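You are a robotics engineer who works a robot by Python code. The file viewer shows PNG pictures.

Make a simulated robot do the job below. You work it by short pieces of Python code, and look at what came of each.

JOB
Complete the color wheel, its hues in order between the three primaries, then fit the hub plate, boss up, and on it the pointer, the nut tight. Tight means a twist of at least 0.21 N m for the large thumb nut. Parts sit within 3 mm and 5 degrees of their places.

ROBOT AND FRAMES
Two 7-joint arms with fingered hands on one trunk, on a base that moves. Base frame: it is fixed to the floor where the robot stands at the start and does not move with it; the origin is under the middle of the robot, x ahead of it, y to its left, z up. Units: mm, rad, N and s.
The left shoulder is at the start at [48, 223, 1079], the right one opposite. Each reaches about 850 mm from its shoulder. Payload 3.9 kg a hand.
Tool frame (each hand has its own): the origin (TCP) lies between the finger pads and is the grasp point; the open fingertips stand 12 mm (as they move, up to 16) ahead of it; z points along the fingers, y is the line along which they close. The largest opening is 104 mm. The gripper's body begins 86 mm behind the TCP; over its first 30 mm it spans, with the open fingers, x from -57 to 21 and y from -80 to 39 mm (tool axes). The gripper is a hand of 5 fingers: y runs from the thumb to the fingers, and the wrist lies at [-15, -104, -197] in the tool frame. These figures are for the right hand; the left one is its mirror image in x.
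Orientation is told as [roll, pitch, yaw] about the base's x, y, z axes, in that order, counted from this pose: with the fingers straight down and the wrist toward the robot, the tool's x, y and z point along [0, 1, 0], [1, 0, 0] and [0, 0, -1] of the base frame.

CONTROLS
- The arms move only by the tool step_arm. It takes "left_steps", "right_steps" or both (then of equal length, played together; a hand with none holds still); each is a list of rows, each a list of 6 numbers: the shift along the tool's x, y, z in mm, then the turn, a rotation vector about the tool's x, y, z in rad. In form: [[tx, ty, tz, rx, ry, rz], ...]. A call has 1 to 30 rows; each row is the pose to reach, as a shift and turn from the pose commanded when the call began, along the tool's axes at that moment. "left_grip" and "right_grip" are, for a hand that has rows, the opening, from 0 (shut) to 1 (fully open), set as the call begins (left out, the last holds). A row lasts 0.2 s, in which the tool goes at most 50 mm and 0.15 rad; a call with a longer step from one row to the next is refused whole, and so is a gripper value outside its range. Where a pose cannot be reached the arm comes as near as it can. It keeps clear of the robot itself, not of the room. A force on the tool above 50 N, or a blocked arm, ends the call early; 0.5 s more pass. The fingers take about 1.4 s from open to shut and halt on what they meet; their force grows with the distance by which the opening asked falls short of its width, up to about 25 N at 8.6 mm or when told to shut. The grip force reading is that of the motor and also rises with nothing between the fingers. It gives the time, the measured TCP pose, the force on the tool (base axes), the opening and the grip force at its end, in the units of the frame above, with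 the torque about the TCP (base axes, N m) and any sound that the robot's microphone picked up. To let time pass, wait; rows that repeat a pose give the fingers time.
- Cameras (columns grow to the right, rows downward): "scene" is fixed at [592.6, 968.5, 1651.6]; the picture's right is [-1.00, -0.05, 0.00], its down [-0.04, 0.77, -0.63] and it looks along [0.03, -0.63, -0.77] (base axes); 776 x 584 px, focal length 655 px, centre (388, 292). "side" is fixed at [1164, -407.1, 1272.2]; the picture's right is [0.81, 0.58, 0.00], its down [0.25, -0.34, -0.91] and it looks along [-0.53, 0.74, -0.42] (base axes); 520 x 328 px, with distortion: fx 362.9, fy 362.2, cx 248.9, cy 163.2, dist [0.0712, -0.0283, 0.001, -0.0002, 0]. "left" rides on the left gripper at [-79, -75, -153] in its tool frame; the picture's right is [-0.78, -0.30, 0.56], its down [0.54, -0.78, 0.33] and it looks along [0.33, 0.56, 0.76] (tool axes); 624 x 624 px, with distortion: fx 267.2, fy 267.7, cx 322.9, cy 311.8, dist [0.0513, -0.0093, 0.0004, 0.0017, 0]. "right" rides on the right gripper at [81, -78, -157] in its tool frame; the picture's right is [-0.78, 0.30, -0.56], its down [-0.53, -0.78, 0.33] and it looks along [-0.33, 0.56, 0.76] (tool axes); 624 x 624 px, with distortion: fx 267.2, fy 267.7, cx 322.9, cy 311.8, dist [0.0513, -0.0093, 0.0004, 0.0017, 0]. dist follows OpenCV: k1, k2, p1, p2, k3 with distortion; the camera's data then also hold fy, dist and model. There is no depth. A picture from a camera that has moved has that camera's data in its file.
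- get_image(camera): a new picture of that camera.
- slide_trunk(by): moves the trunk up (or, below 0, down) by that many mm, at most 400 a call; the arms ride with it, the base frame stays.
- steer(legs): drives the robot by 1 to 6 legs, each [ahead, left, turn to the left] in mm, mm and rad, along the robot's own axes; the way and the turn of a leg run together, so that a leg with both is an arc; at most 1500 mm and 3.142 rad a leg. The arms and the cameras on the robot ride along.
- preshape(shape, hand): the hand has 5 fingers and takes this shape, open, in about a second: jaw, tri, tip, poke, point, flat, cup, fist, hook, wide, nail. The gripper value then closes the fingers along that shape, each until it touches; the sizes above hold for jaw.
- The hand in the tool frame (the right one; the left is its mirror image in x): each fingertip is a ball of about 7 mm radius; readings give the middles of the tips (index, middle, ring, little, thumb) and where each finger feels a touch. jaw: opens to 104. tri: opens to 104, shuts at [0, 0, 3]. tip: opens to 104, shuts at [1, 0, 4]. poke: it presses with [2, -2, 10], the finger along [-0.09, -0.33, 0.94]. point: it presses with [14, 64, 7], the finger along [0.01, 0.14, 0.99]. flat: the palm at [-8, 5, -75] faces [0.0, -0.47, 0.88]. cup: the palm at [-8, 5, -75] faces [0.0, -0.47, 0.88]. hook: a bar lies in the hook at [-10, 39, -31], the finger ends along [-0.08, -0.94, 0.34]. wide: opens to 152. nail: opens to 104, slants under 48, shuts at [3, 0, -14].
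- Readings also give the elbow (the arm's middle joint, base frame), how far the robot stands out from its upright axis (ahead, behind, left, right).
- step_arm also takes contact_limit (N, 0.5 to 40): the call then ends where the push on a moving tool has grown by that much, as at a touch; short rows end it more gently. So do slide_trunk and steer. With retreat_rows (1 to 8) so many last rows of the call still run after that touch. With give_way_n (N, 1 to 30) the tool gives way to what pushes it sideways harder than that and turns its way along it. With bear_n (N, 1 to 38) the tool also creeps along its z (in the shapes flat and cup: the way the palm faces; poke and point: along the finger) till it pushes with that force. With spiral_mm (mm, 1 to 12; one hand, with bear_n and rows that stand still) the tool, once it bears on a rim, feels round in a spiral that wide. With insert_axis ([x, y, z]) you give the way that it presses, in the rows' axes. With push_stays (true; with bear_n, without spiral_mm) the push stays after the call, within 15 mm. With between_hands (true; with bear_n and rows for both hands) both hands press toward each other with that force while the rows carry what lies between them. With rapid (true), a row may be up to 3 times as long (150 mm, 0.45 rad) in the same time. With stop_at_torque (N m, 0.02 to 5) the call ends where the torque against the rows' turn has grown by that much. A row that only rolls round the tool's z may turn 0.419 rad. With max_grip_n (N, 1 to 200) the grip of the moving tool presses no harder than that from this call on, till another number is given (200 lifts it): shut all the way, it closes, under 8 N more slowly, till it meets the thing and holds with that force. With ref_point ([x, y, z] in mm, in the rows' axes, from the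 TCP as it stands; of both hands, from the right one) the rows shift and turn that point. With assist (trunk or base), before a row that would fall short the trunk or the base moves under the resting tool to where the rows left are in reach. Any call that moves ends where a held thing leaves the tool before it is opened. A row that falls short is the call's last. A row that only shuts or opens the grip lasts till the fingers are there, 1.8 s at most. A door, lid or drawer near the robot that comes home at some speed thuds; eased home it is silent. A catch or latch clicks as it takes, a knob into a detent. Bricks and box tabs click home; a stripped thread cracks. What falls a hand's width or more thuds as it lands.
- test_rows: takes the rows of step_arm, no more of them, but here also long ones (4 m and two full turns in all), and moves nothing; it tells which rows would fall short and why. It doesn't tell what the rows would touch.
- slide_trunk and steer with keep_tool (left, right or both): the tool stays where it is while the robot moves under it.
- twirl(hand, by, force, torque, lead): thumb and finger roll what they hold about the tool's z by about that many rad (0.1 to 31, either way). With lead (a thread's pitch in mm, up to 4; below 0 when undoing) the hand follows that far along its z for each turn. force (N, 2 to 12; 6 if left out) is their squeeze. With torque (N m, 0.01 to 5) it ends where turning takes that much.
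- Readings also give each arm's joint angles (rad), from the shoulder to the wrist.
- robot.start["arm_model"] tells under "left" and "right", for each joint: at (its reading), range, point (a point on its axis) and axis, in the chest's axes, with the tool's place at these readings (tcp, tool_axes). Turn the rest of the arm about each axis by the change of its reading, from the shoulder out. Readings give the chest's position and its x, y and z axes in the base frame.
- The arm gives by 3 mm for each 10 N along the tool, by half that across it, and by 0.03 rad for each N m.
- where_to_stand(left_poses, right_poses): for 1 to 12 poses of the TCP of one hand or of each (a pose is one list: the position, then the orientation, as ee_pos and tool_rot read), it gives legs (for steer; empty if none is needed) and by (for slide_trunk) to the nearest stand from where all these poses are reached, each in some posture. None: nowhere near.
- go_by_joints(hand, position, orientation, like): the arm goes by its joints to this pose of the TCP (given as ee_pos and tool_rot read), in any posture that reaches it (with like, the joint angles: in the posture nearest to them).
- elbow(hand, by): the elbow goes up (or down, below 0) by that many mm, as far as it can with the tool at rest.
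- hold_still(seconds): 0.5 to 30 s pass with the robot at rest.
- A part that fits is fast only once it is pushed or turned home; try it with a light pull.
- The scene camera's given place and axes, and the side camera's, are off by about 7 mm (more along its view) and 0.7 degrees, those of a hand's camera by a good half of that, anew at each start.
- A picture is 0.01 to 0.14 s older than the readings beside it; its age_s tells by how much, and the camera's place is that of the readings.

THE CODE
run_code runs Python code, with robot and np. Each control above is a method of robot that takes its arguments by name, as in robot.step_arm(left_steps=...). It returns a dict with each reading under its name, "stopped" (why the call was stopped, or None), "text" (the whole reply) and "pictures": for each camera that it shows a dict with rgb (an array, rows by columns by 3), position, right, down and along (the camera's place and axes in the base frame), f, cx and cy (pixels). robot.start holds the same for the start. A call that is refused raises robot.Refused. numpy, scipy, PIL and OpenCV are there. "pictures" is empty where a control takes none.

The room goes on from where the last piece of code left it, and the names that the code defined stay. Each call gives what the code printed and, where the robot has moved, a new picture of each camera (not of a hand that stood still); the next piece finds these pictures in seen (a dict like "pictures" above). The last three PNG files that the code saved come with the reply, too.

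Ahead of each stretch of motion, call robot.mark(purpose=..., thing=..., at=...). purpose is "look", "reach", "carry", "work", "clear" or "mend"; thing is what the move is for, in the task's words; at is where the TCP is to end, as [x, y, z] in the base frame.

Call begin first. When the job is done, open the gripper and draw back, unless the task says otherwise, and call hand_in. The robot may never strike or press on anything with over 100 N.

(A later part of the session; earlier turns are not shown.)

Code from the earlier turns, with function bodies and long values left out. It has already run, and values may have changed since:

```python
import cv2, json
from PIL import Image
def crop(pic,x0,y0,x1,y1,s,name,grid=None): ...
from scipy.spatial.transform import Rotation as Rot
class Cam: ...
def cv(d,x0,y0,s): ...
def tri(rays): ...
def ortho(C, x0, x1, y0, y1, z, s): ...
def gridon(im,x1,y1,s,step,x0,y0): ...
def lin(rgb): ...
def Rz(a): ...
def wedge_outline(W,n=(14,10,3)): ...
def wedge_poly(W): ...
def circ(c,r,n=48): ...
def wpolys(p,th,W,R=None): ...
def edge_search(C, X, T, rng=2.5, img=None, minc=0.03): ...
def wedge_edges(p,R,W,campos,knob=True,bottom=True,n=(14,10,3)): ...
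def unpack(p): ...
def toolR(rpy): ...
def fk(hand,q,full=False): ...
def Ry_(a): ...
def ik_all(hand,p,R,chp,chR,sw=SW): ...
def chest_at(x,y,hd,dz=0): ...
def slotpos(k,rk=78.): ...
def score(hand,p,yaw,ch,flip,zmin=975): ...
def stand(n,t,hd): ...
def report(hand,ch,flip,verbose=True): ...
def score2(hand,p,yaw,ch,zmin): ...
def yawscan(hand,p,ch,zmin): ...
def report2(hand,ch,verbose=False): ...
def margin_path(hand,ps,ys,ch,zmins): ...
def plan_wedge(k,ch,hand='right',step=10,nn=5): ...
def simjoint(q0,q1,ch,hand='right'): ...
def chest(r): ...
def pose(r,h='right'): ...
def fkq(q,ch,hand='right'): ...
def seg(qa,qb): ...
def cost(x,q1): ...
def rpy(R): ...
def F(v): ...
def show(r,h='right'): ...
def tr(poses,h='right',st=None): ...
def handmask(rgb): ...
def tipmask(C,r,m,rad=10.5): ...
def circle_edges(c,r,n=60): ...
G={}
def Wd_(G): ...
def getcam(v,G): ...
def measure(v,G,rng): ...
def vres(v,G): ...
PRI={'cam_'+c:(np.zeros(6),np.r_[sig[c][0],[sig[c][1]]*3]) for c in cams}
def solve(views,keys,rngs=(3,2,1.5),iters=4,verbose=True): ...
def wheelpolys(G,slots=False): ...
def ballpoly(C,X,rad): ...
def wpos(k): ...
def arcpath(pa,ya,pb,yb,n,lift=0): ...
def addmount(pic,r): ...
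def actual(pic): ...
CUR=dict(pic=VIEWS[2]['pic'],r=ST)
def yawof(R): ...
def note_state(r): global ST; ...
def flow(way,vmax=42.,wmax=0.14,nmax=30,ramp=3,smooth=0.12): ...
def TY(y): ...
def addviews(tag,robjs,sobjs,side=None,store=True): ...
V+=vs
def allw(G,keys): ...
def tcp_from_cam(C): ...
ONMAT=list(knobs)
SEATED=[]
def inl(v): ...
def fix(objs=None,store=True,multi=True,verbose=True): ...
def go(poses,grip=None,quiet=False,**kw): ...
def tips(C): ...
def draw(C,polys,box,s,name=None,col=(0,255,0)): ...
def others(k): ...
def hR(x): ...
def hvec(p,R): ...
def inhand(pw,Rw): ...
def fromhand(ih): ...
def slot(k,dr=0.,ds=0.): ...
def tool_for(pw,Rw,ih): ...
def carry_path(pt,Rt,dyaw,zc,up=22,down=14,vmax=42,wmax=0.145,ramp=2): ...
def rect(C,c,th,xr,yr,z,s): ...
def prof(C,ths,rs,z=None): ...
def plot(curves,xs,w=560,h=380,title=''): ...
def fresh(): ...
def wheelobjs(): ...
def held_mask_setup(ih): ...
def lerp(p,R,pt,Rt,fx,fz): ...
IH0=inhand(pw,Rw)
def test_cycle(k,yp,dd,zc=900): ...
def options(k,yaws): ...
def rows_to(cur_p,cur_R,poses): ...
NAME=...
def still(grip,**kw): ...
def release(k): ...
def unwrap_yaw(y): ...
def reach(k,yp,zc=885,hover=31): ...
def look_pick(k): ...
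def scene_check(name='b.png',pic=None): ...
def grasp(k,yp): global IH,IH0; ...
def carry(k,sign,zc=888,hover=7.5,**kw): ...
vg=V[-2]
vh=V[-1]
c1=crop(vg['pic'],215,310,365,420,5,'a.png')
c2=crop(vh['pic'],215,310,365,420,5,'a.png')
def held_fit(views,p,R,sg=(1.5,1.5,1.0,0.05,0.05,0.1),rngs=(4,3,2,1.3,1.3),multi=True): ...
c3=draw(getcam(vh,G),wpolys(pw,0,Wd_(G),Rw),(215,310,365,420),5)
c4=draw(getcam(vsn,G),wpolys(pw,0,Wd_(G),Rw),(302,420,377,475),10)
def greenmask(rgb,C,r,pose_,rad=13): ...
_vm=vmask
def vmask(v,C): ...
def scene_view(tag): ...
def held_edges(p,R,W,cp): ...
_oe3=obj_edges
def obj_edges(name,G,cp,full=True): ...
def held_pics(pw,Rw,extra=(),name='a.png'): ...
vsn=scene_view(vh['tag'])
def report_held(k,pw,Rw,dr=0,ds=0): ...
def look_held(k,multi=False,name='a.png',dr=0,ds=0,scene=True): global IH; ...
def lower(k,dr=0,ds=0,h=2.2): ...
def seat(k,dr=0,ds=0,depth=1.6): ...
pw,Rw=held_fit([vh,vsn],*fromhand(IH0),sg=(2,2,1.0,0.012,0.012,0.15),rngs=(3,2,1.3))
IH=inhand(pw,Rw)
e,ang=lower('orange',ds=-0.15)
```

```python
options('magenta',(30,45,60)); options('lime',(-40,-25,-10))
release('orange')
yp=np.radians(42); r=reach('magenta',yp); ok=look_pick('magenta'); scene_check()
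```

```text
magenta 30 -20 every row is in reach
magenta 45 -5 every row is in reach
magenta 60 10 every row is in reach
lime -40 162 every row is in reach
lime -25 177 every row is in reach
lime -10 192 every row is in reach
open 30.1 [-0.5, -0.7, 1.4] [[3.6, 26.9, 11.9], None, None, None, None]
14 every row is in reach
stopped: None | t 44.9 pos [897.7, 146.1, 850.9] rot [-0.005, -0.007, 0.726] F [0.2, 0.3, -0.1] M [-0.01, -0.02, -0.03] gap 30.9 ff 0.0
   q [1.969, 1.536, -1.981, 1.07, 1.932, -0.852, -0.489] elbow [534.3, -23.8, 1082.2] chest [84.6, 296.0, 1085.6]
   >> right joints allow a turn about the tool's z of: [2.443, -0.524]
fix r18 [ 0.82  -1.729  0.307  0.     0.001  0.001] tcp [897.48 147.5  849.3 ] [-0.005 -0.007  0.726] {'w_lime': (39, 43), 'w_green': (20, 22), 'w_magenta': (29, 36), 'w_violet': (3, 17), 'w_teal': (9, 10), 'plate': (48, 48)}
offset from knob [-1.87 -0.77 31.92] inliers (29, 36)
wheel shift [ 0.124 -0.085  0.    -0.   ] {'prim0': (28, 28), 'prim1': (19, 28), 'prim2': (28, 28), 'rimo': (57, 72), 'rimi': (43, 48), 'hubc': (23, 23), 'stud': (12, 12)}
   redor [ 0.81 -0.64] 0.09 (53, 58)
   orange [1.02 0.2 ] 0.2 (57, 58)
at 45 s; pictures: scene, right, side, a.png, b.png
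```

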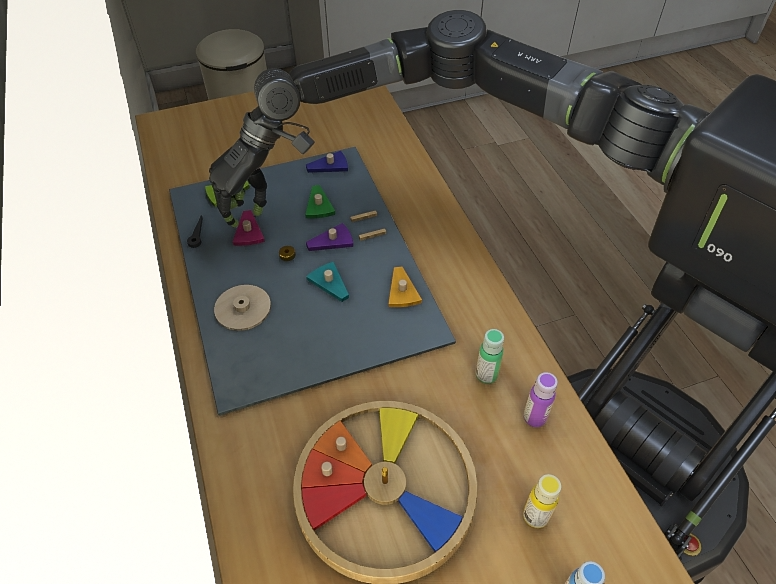

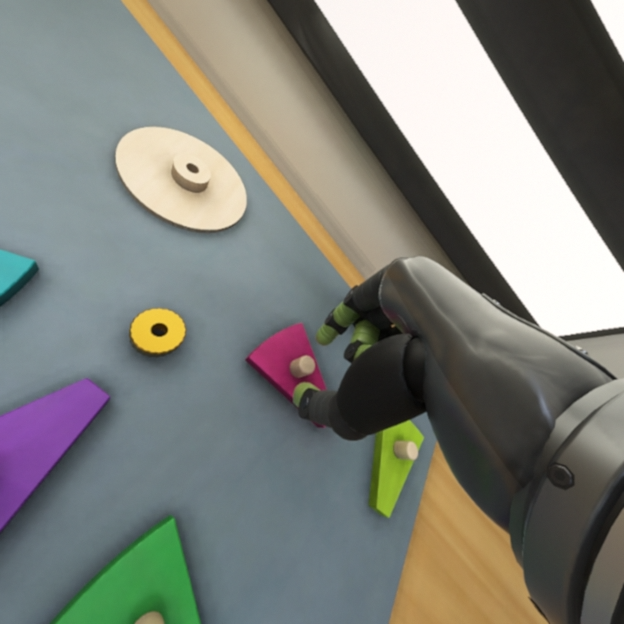

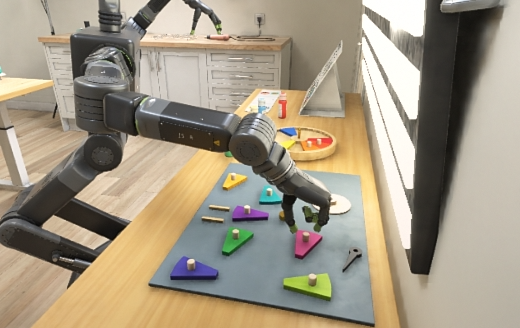

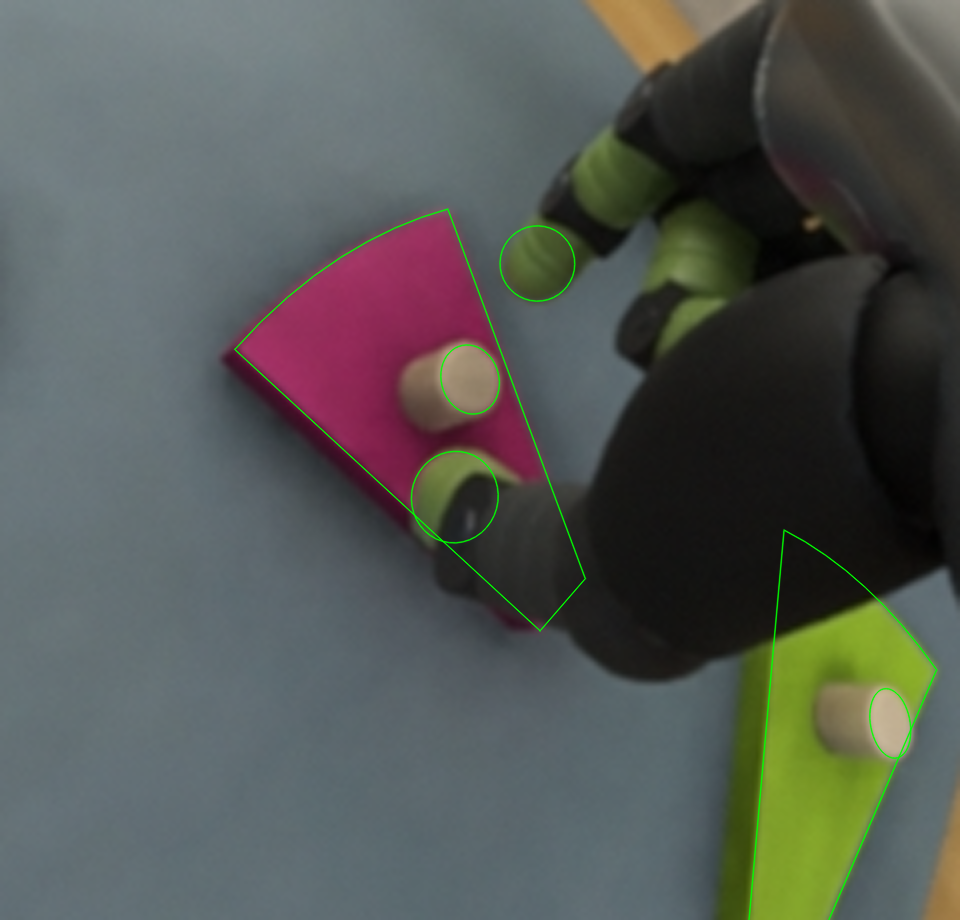

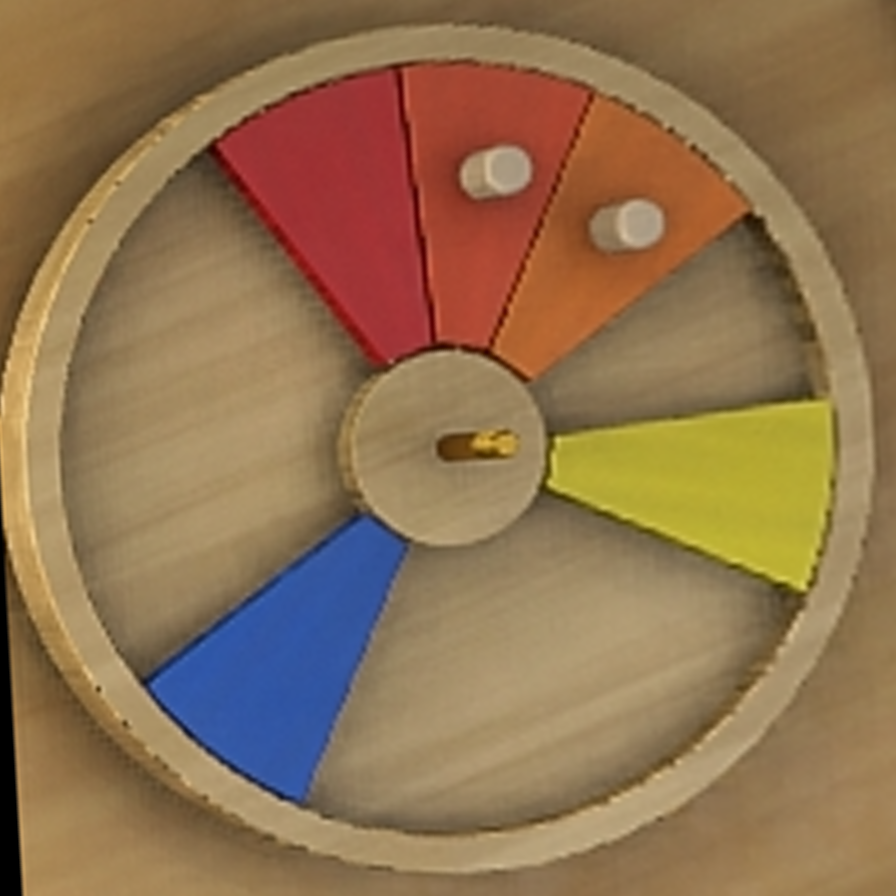

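```python
GZ=14.7
def grasp(k,yp,gf=8):
    global IH0,IH
    a,tha=wpos(k); p,R=CUR['pose']; tgt=a+[0,0,GZ]-TY(yp)@[0.3,-0.3,0]
    r=go(lerp(p,R,tgt,TY(yp),(0.7,1,1,1),(0.25,0.6,0.88,1)),contact_limit=4,quiet=True); 
    if r['stopped']: show(r); return False
    v=fix(multi=False,verbose=False); i=inl(v).get('w_'+k,(0,1))
    pw,Rw=held_fit([v],a,Rz(tha),sg=(1,1,0.3,0.001,0.001,0.02),rngs=(2,1.3),multi=False); tgt=tgt+(pw-a)*[1,1,0]
    err=CUR['pose'][0]-tgt; print('at knob, err',err.round(2),i,r.get('right_touch'))
    if np.linalg.norm(err)>2.5 or i[0]<0.55*i[1]: return False
    if np.linalg.norm(err)>0.7: r=go([(tgt,TY(yp))],grip=0,max_grip_n=gf,quiet=True)
    r=still(0,max_grip_n=gf); print('pinch',r['right_finger_gap'],r['right_finger_force'],r['right_force'],r.get('right_touch'))
    if not(5<r['right_finger_gap']<13 and r['right_finger_force']>3.5): return False
    v=fix(objs=others(k),multi=False,verbose=False)
    pw,Rw=held_fit([v],a,Rz(tha),sg=(1.5,1.5,0.5,0.001,0.001,0.05),rngs=(3,2,1.3),multi=True); IH0=IH=inhand(pw,Rw); CUR['held']=IH0; print('IH0',IH0[0].round(2),(pw-a).round(2),np.degrees(hvec(pw,Rw)[5]-tha).round(1))
    return True
if grasp('magenta',yp): e,ang=carry('magenta',-1,zc=905)
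```

```text
held [898.952 148.593 817.462  -0.     -0.      1.779] sd [0.192 0.085 0.286 0.001 0.001 0.005] [(32, 47)]
at knob, err [-0.09  0.41  0.06] (13, 21) None
pinch 10.5 8.1 [-0.7, 0.0, 0.2] [[0.2, 5.3, 3.9], None, None, None, [0.5, -9.1, 2.6]]
held [897.91  147.578 817.46    0.     -0.      1.833] sd [0.176 0.059 0.328 0.001 0.001 0.002] [(47, 53)]
IH0 [ 0.36 -2.06 14.49] [-1.44 -0.69  0.08] 2.3
17 -10 every row is in reach
stopped: None | t 52.1 pos [673.0, 677.2, 862.4] rot [-0.005, 0.003, -0.173] F [-0.1, -0.4, 0.1] M [0.0, -0.02, -0.03] gap 9.9 ff 8.1
   q [1.792, 0.211, -1.881, 0.918, 1.185, -1.497, 1.759] elbow [528.7, 380.2, 1107.9] chest [82.5, 297.5, 1087.1]
   >> right_touch: [[1.9, 4.3, 4.0], -, -, -, [1.4, -8.9, 3.3]]
   >> right joints allow a turn about the tool's z of: [0.349, -2.269]
fix [672.99 677.51 861.95] [ 0.05   0.452  0.864 -0.001  0.001  0.003] 119 127
held [671.303 679.192 847.932   0.026   0.02    0.903] sd [0.104 0.132 0.303 0.006 0.006 0.003] [(64, 70), (19, 29)]
IH [ 1.38 -1.9  14.03] dIH [ 1.02  0.16 -0.46] [1.18 1.36 1.14] | err radial,side,z [ 0.36 -0.95 16.97] tilt,tilt,yaw deg [ 1.8  -0.5  -1.07]
at 52 s; pictures: scene, right, side, a.png
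```

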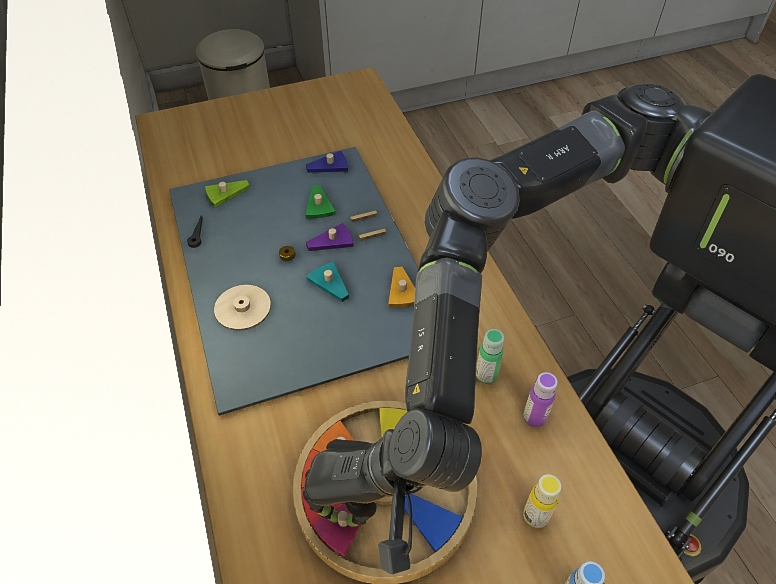

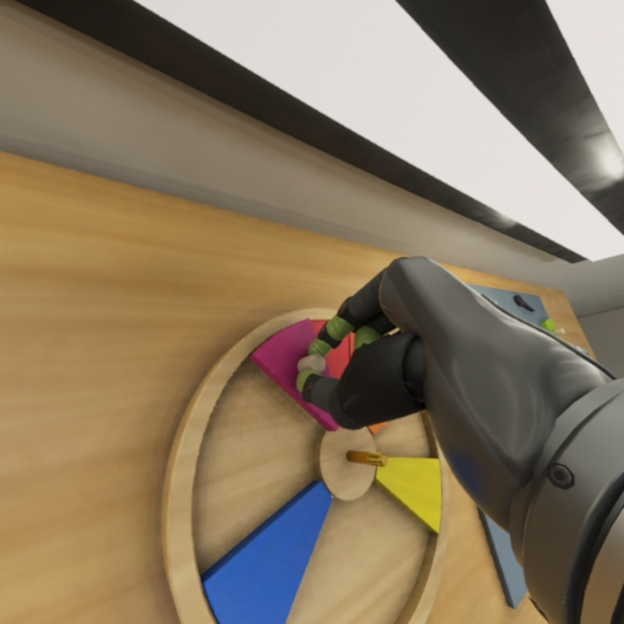

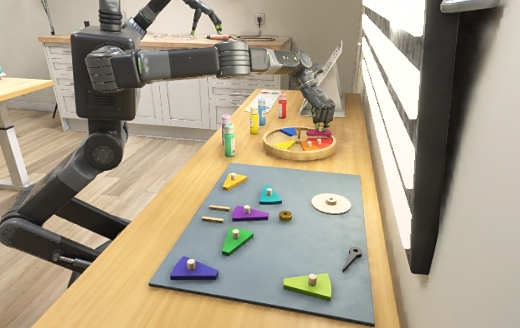

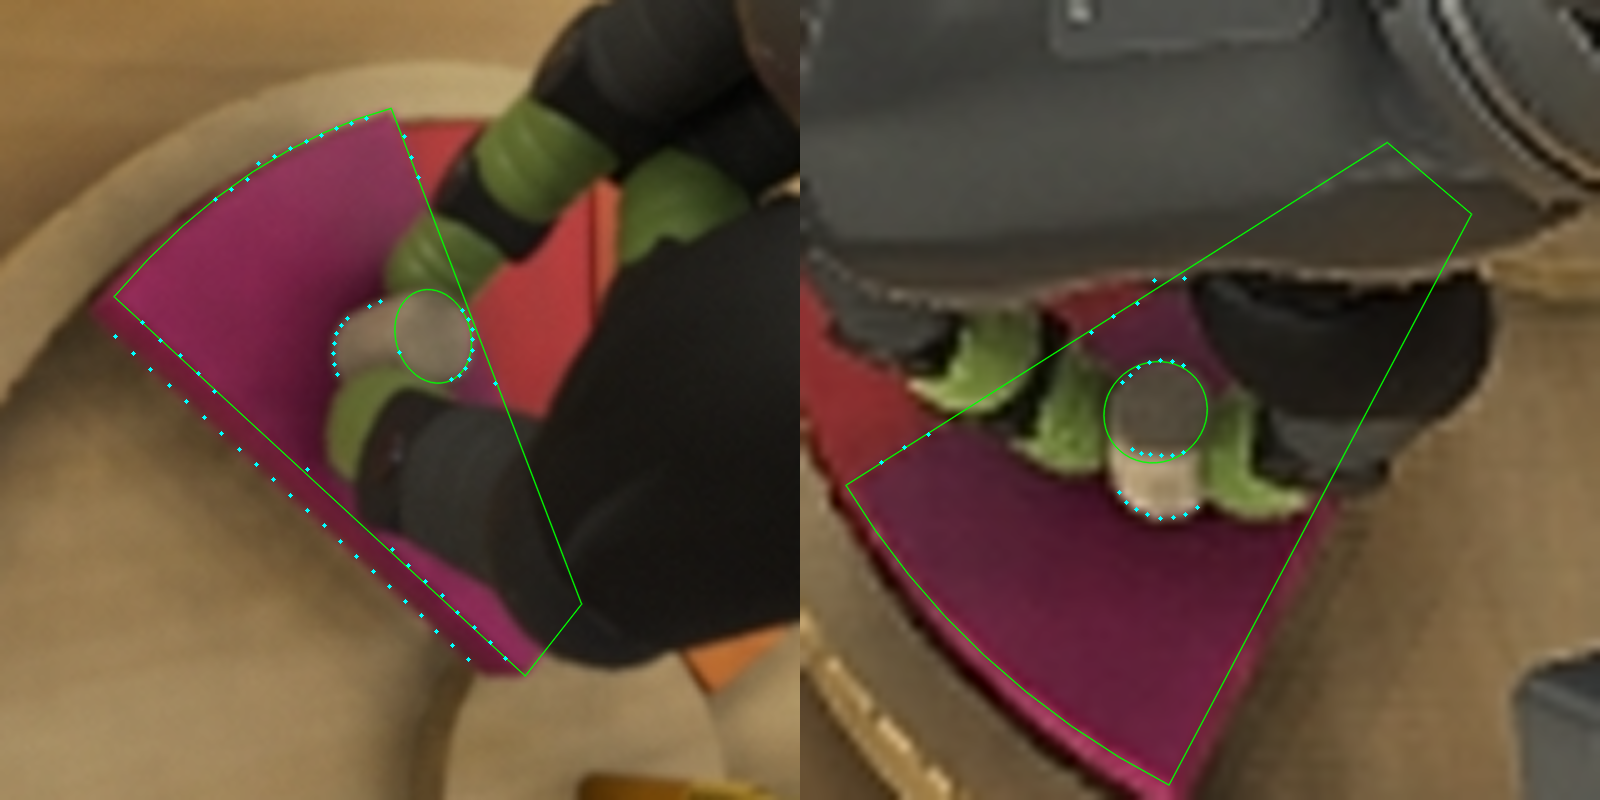

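```python
e,ang=lower('magenta',dr=-0.2,ds=-0.1)
if np.abs(e[:2]).max()<1.5 and np.abs(ang).max()<2.5: r=seat('magenta',dr=-0.2,ds=-0.1,depth=1.0)
```

```text
lower None [0.2, -1.3, -0.3] 7.5
fix [670.8  678.11 856.85] [-0.185  0.384  0.666 -0.     0.001  0.001] 121 127
held [669.295 679.674 842.99    0.011  -0.      0.921] sd [0.083 0.117 0.217 0.004 0.004 0.003] [(62, 73), (26, 32)]
IH [ 1.62 -2.   13.79] dIH [ 1.26  0.06 -0.7 ] [1.21 1.88 0.95] | err radial,side,z [-0.27  0.82 12.02] tilt,tilt,yaw deg [ 0.35 -0.51 -0.  ]
seat stopped in row 6 (right hand): the force on the tool changed by as much as was asked; the commanded pose now lies on the row's line, as far along as the tool got [0.0, 0.7, 0.6] [0.0, 0.01, -0.01] 8.0 height over seat 3.56
IH [ 1.62 -2.   13.79] dIH [ 1.26  0.06 -0.7 ] [1.21 1.88 0.95] | err radial,side,z [-0.37  0.45  3.56] tilt,tilt,yaw deg [0.07 0.   0.01]
at 55 s; pictures: scene, right, side, a.png, b.png
```

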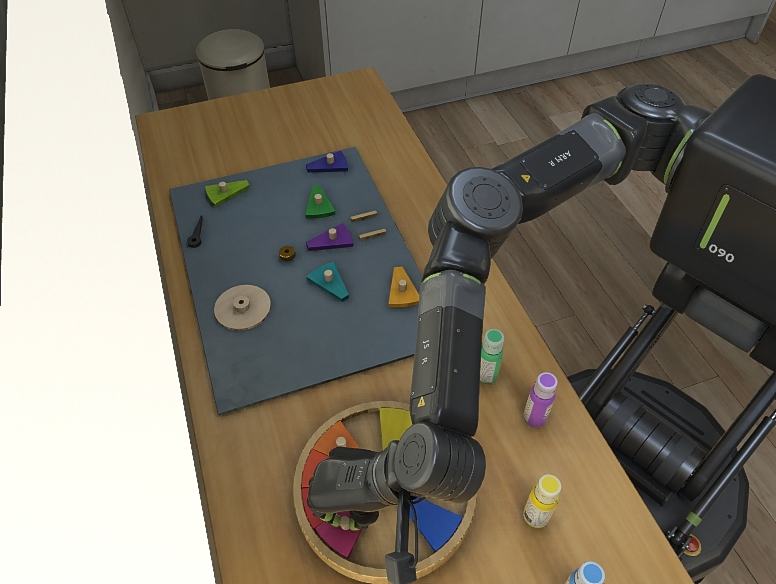

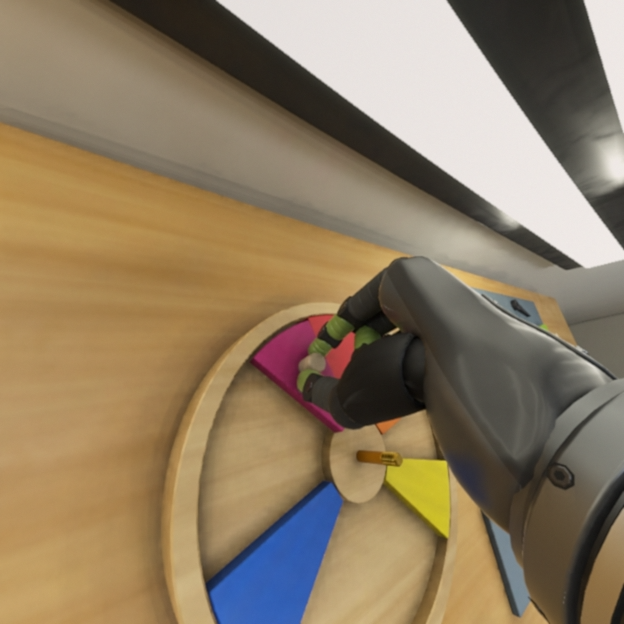

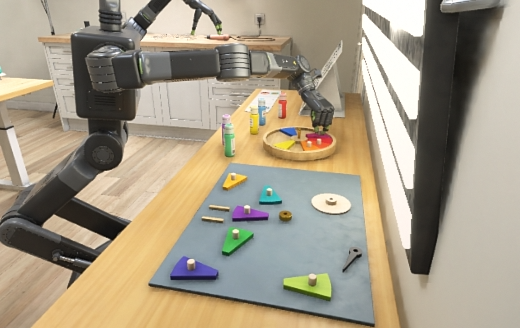

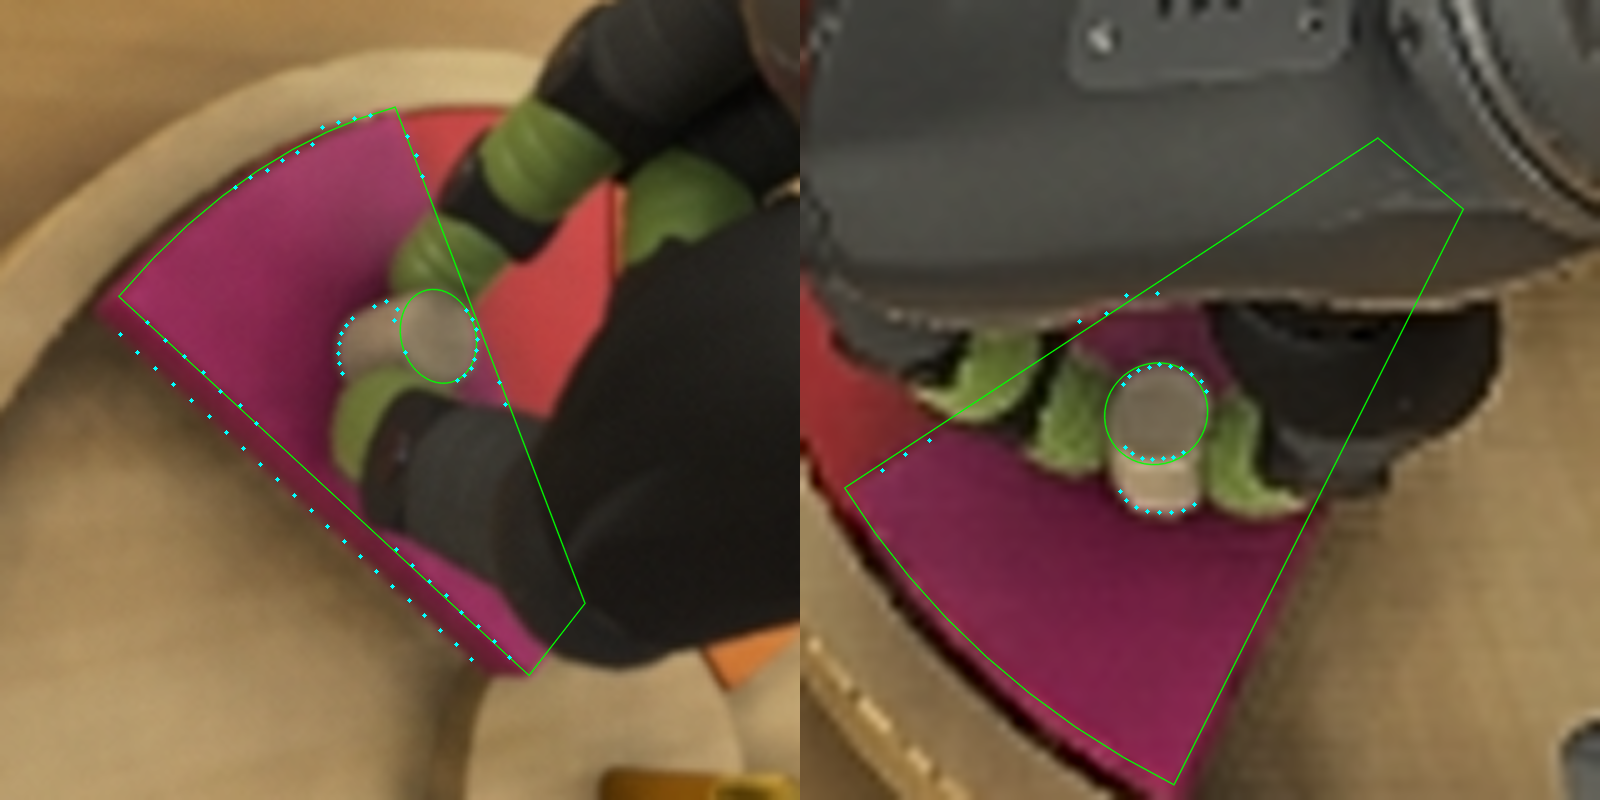

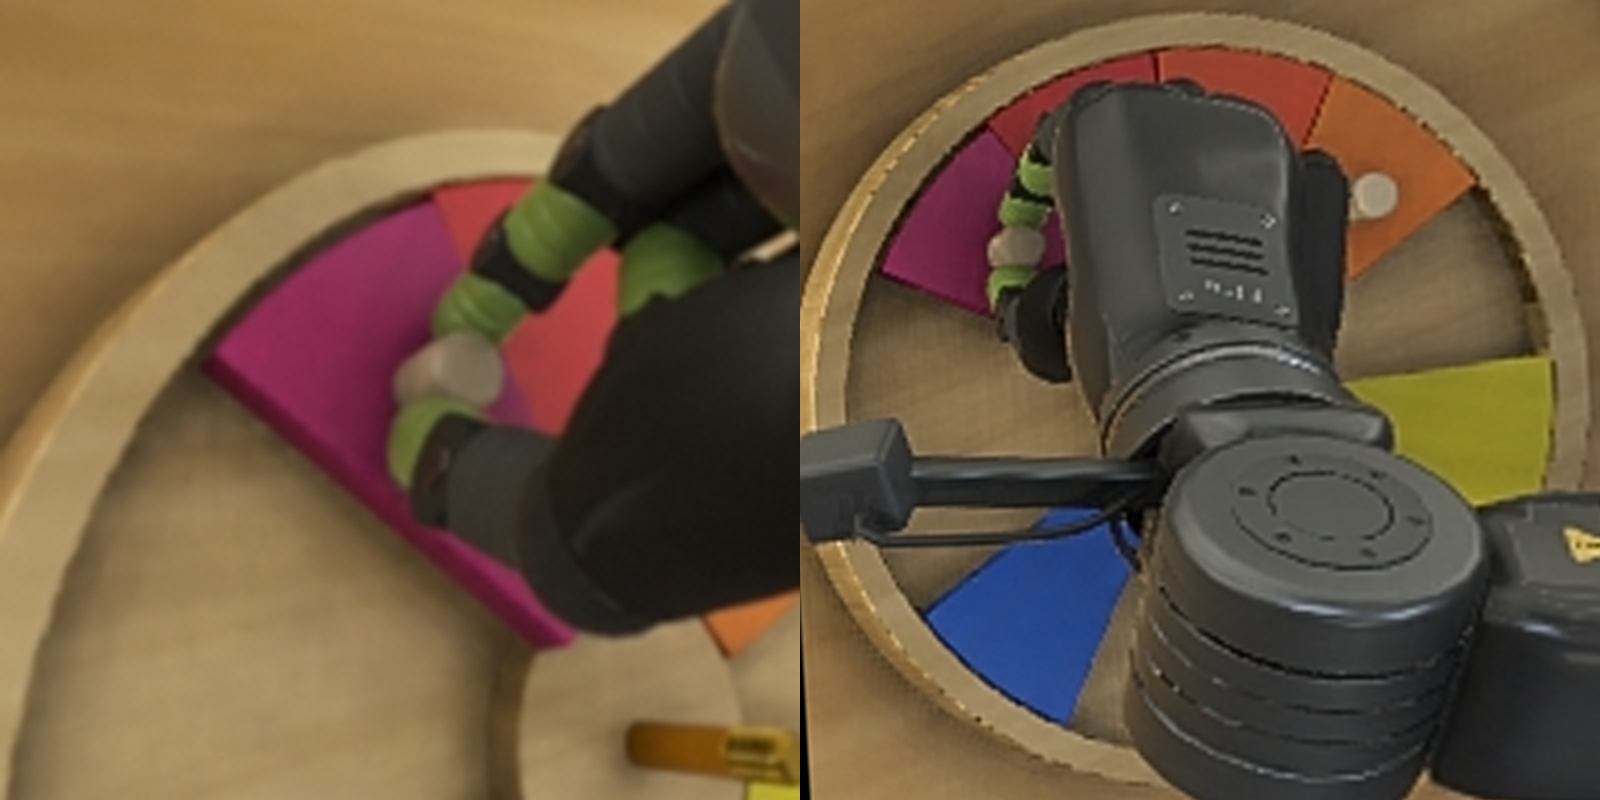

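```python
v=CUR['view']; vsn=scene_view(v['tag']); b,thb=slot('magenta'); pw0,Rw0=fromhand(IH); piv=pw0+[0,0,10]
best=None
for deg in (5,8,11):
    Q=Rot.from_rotvec(Rz(thb)@[0,np.radians(deg),0]).as_matrix()
    pw,Rw=held_fit([v,vsn],piv+Q@(pw0-piv),Q@Rw0,sg=(1.5,1.5,1.0,0.06,0.06,0.08),rngs=(3,2,1.3),multi=True); sc=sum(inl(w).get('h_'+v['tag'],(0,0))[0] for w in CUR['hviews'])
    if best is None or sc>best[0]: best=(sc,pw,Rw)
pw,Rw=held_fit([v,vsn],best[1],best[2],sg=(1.5,1.5,1.0,0.06,0.06,0.08),rngs=(2,1.3),multi=False)
IHb=IH; IH=inhand(pw,Rw); report_held('magenta',pw,Rw); held_pics(pw,Rw)
def corners(pw,Rw,k):
    b,thb=slot(k); P=wedge_poly(Wd_(G))[[0,1,5,9,10]]
    for nm,dz in (('top',0),('bottom',-8.9)):
        X=(pw+(P+[0,0,dz])@Rw.T-G['wheel'][:3])@Rz(thb); print(nm,'r',np.hypot(X[:,0],X[:,1]).round(1),'x',X[:,0].round(1),'y',X[:,1].round(1),'z',X[:,2].round(1))
corners(pw,Rw,'magenta'); corners(b,Rz(thb),'magenta')
```

```text
held [669.046 678.217 834.704  -0.108   0.079   0.918] sd [0.114 0.141 0.314 0.006 0.006 0.003] [(68, 75), (37, 46)]
held [668.989 678.298 834.877  -0.108   0.081   0.918] sd [0.113 0.141 0.31  0.006 0.006 0.003] [(68, 77), (39, 46)]
held [669.103 678.171 834.572  -0.118   0.081   0.914] sd [0.117 0.144 0.325 0.006 0.006 0.003] [(68, 77), (38, 45)]
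held [669.028 678.227 834.743  -0.104   0.081   0.919] sd [0.113 0.139 0.308 0.006 0.006 0.003] [(68, 77), (36, 45)]
IH [ 0.31 -2.31 13.6 ] dIH [-0.05 -0.24 -0.88] [ 4.74 -4.81  0.98] | err radial,side,z [-3.03  0.02  3.85] tilt,tilt,yaw deg [ 0.11  7.57 -0.14]
top r [ 28.5 107.6 107.6 107.7  28.6] x [ 27.6 103.9 107.6 104.   27.6] y [ -7.2 -28.   -0.1  27.9   7.5] z [10.2  0.  -0.4  0.1 10.2]
bottom r [ 27.4 106.5 106.4 106.6  27.5] x [ 26.4 102.7 106.4 102.9  26.5] y [ -7.2 -28.   -0.1  27.9   7.5] z [ 1.4 -8.8 -9.2 -8.7  1.4]
top r [ 30.  109.7 109.7 109.7  30. ] x [ 29.  106.1 109.7 106.1  29. ] y [ -7.3 -28.    0.   28.    7.3] z [0. 0. 0. 0. 0.]
bottom r [ 30.  109.7 109.7 109.7  30. ] x [ 29.  106.1 109.7 106.1  29. ] y [ -7.3 -28.    0.   28.    7.3] z [-8.9 -8.9 -8.9 -8.9 -8.9]
at 55 s; pictures: a.png
```

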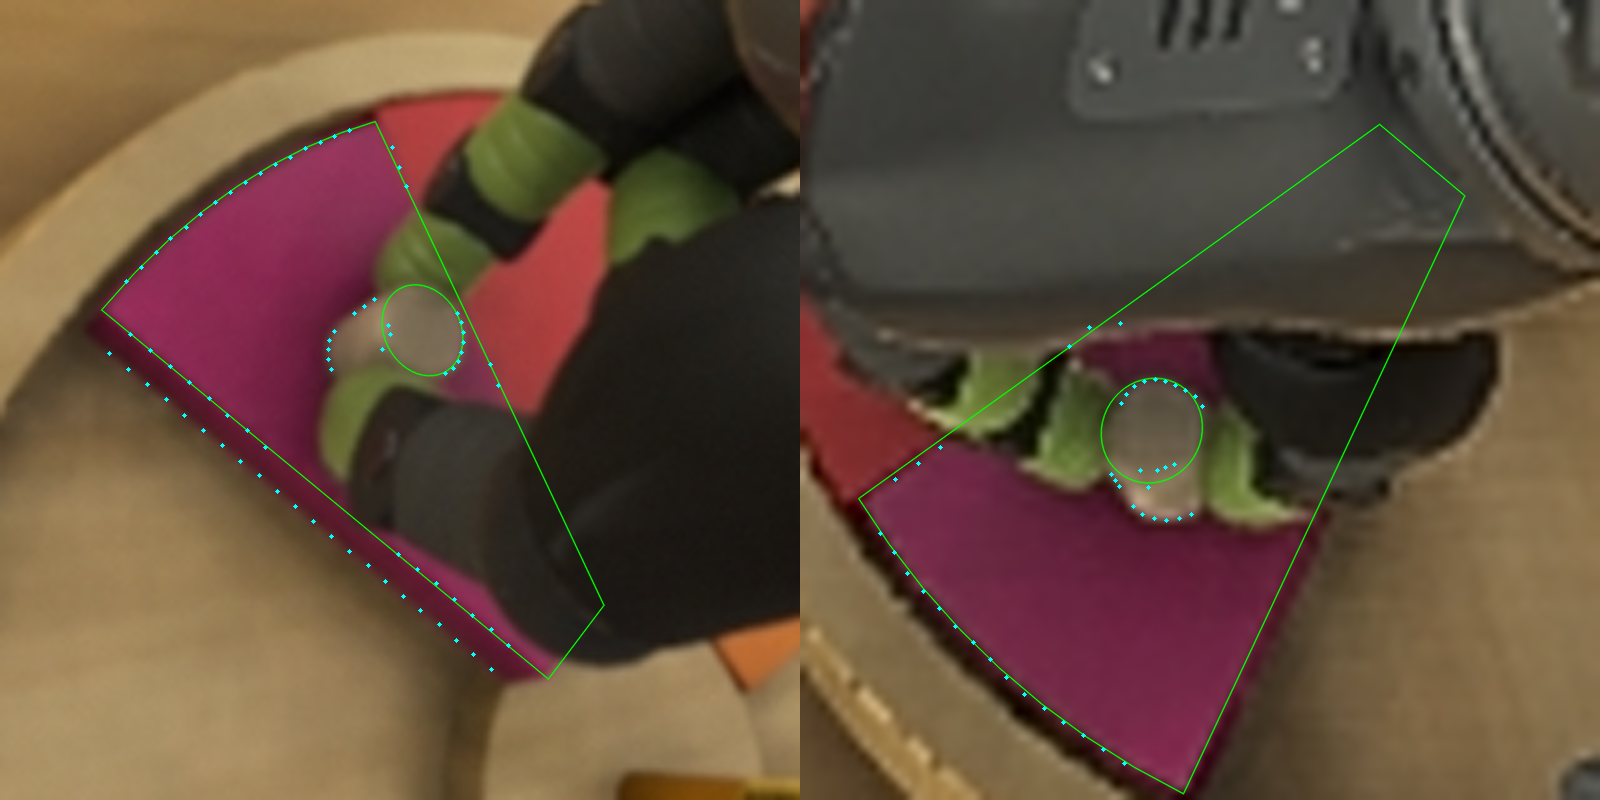

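```python
b,thb=slot('magenta',dr=0.2,ds=0.0); er=Rz(thb)@[1.,0,0]; pivl=np.array([31.9,0,-8.9])
piv_now=pw+Rw@pivl; piv_end=b+Rz(thb)@pivl; rv=Rot.from_matrix(Rz(thb)@Rw.T).as_rotvec()
path=[]
for fs,fr,dz in ((0.5,0,0.4),(0.9,0,0.5),(0.95,0.2,0.5),(1,0.5,0.4),(1,0.8,0.2),(1,1,-0.6)):
    Rk=Rot.from_rotvec(rv*fr).as_matrix()@Rw; pk=piv_now+(piv_end-piv_now)*fs+[0,0,dz]-Rk@pivl; path.append(tool_for(pk,Rk,IH))
print([(q-CUR['pose'][0]).round(1) for q,_ in path],tr(path))
robot.mark(purpose="mend",thing=NAME['magenta'],at=F(path[-1][0]))
r=go(path,contact_limit=3)
CUR['held']=IH; v=fix(objs=wheelobjs(),multi=False,verbose=False); pw,Rw=fromhand(IH); report_held('magenta',pw,Rw); corners(pw,Rw,'magenta')
def seatpics():
    C=getcam(CUR['view'],G); c1=draw(C,[],(200,270,400,470),4); sp=robot.get_image(camera='scene')['pictures']['scene']; Cs=Cam(sp,G['cam_scene'])
    c2=rect(Cs,G['wheel'],-np.pi/2,(-125,125),(-125,125),G['wheel'][2],3.2); Image.fromarray(np.hstack([c1,c2[:800,:800]])).save('b.png')
seatpics()
```

```text
[array([1. , 1.4, 0.6]), array([1.9, 2.5, 0.8]), array([1.6, 2.1, 0. ]), array([ 1.1,  1.5, -1.2]), array([ 0.5,  0.7, -2.7]), array([ 0.1,  0.2, -4.4])] every row is in reach
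stopped: None | t 56.5 pos [670.0, 677.3, 845.3] rot [0.077, -0.082, -0.158] F [0.1, 1.4, 0.7] M [0.01, 0.05, 0.0] gap 9.6 ff 7.7
   q [1.773, 0.26, -1.911, 1.075, 1.063, -1.457, 1.929] elbow [542.1, 369.0, 1100.5] chest [82.3, 297.6, 1087.1]
   >> right_touch: [[1.6, 4.8, 4.8], -, -, -, [1.7, -7.4, 3.2]]
   >> right joints allow a turn about the tool's z of: [0.698, -2.443]
IH [ 0.31 -2.31 13.6 ] dIH [-0.05 -0.24 -0.88] [ 4.74 -4.81  0.98] | err radial,side,z [-0.77 -0.18 -0.09] tilt,tilt,yaw deg [-0.03  0.36  0.15]
top r [ 29.4 109.1 109.  108.9  29.2] x [ 28.4 105.4 109.  105.3  28.3] y [ -7.6 -28.1  -0.1  27.9   7. ] z [ 0.2 -0.3 -0.3 -0.3  0.2]
bottom r [ 29.3 109.1 108.9 108.9  29.1] x [ 28.3 105.4 108.9 105.2  28.3] y [ -7.6 -28.1  -0.1  27.9   7. ] z [-8.7 -9.2 -9.2 -9.2 -8.7]
at 56 s; pictures: scene, right, side, b.png
```

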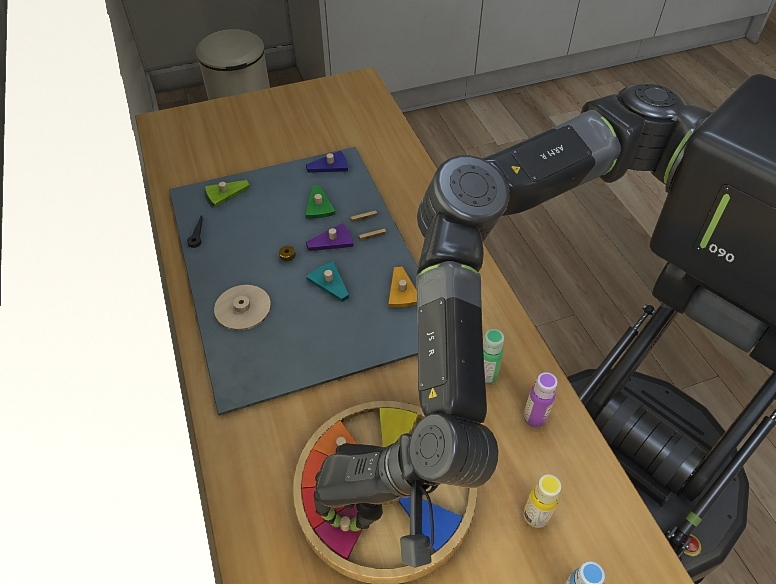

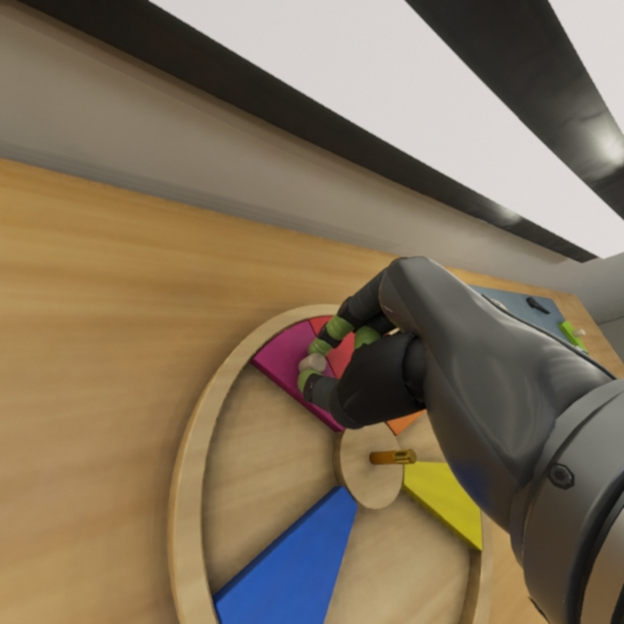

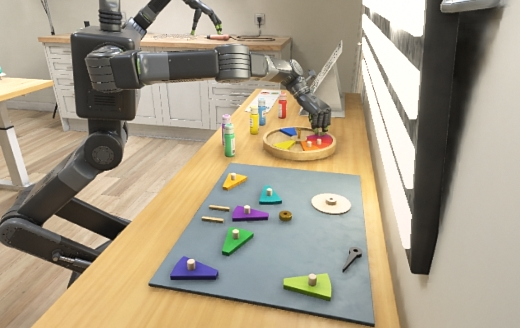

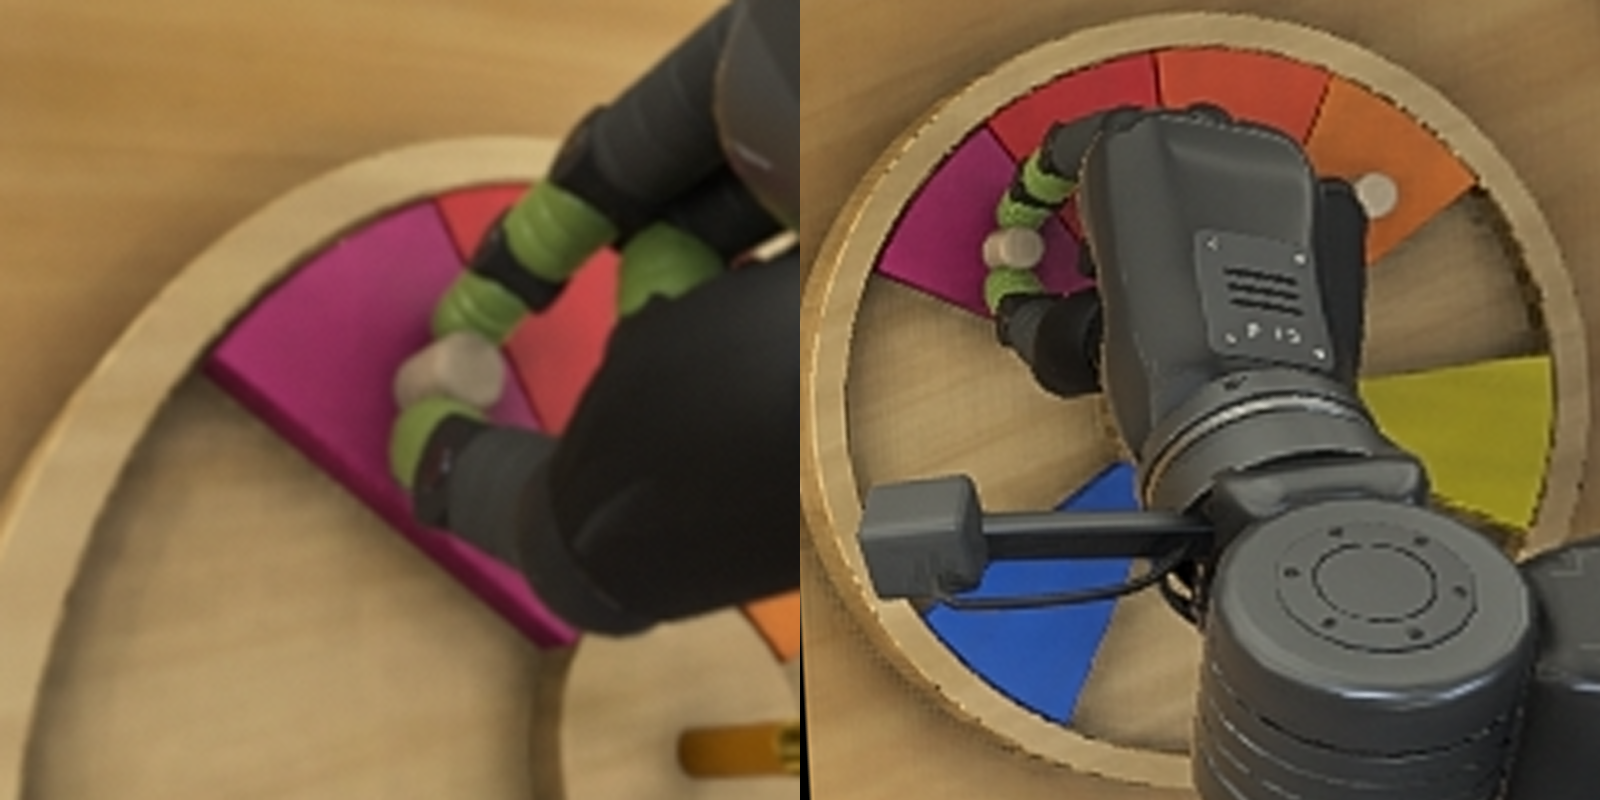

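```python
options('lime',(-40,-25,-10))
def release(k,g=0.215):
    p,R=CUR['pose']; robot.mark(purpose="clear",thing=NAME[k],at=F(p))
    r=still(g); print('open',r['right_finger_gap'],r['right_force'],r.get('right_touch'))
    b,thb=slot(k); G['s_'+k]=np.r_[b[:2],thb]; PRI['s_'+k]=(G['s_'+k].copy(),np.array([1.,1,0.02])); ONMAT.remove(k); SEATED.append(k); CUR['held']=None
release('magenta')
yp=np.radians(-28); r=reach('lime',yp,zc=898); ok=look_pick('lime'); scene_check()
```

```text
lime -40 162 every row is in reach
lime -25 177 every row is in reach
lime -10 192 every row is in reach
open 24.8 [0.8, 0.2, 3.0] [None, None, None, None, [-5.1, -24.0, 11.5]]
19 every row is in reach
stopped: None | t 63.0 pos [965.2, 48.6, 846.3] rot [0.007, 0.004, -0.49] F [0.4, -0.3, 0.0] M [-0.04, -0.01, 0.04] gap 28.0 ff 0.2
   q [1.805, 1.347, -1.929, 0.775, 1.264, -0.963, 0.93] elbow [567.6, 30.7, 1089.1] chest [83.1, 294.3, 1090.1]
   >> right joints allow a turn about the tool's z of: [0.524, -0.873]
fix r25 [-0.57  -0.651  0.13   0.002 -0.002 -0.002] tcp [965.94  49.62 847.03] [ 0.009  0.002 -0.486] {'w_indigo': (19, 19), 'w_lime': (47, 47)}
offset from knob [ 1.07  2.05 29.64] inliers (47, 47)
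wheel shift [ 0.18  -0.26  -0.     0.003] {'prim0': (28, 28), 'prim1': (24, 28), 'prim2': (28, 28), 'rimo': (64, 72), 'rimi': (34, 48), 'hubc': (23, 23), 'stud': (12, 12)}
   redor [ 1.05 -0.68] -0.03 (37, 58)
   orange [1.54 0.2 ] 0.1 (53, 58)
   magenta [0.01 0.15] 0.32 (42, 57)
at 63 s; pictures: scene, right, side, a.png, b.png
```

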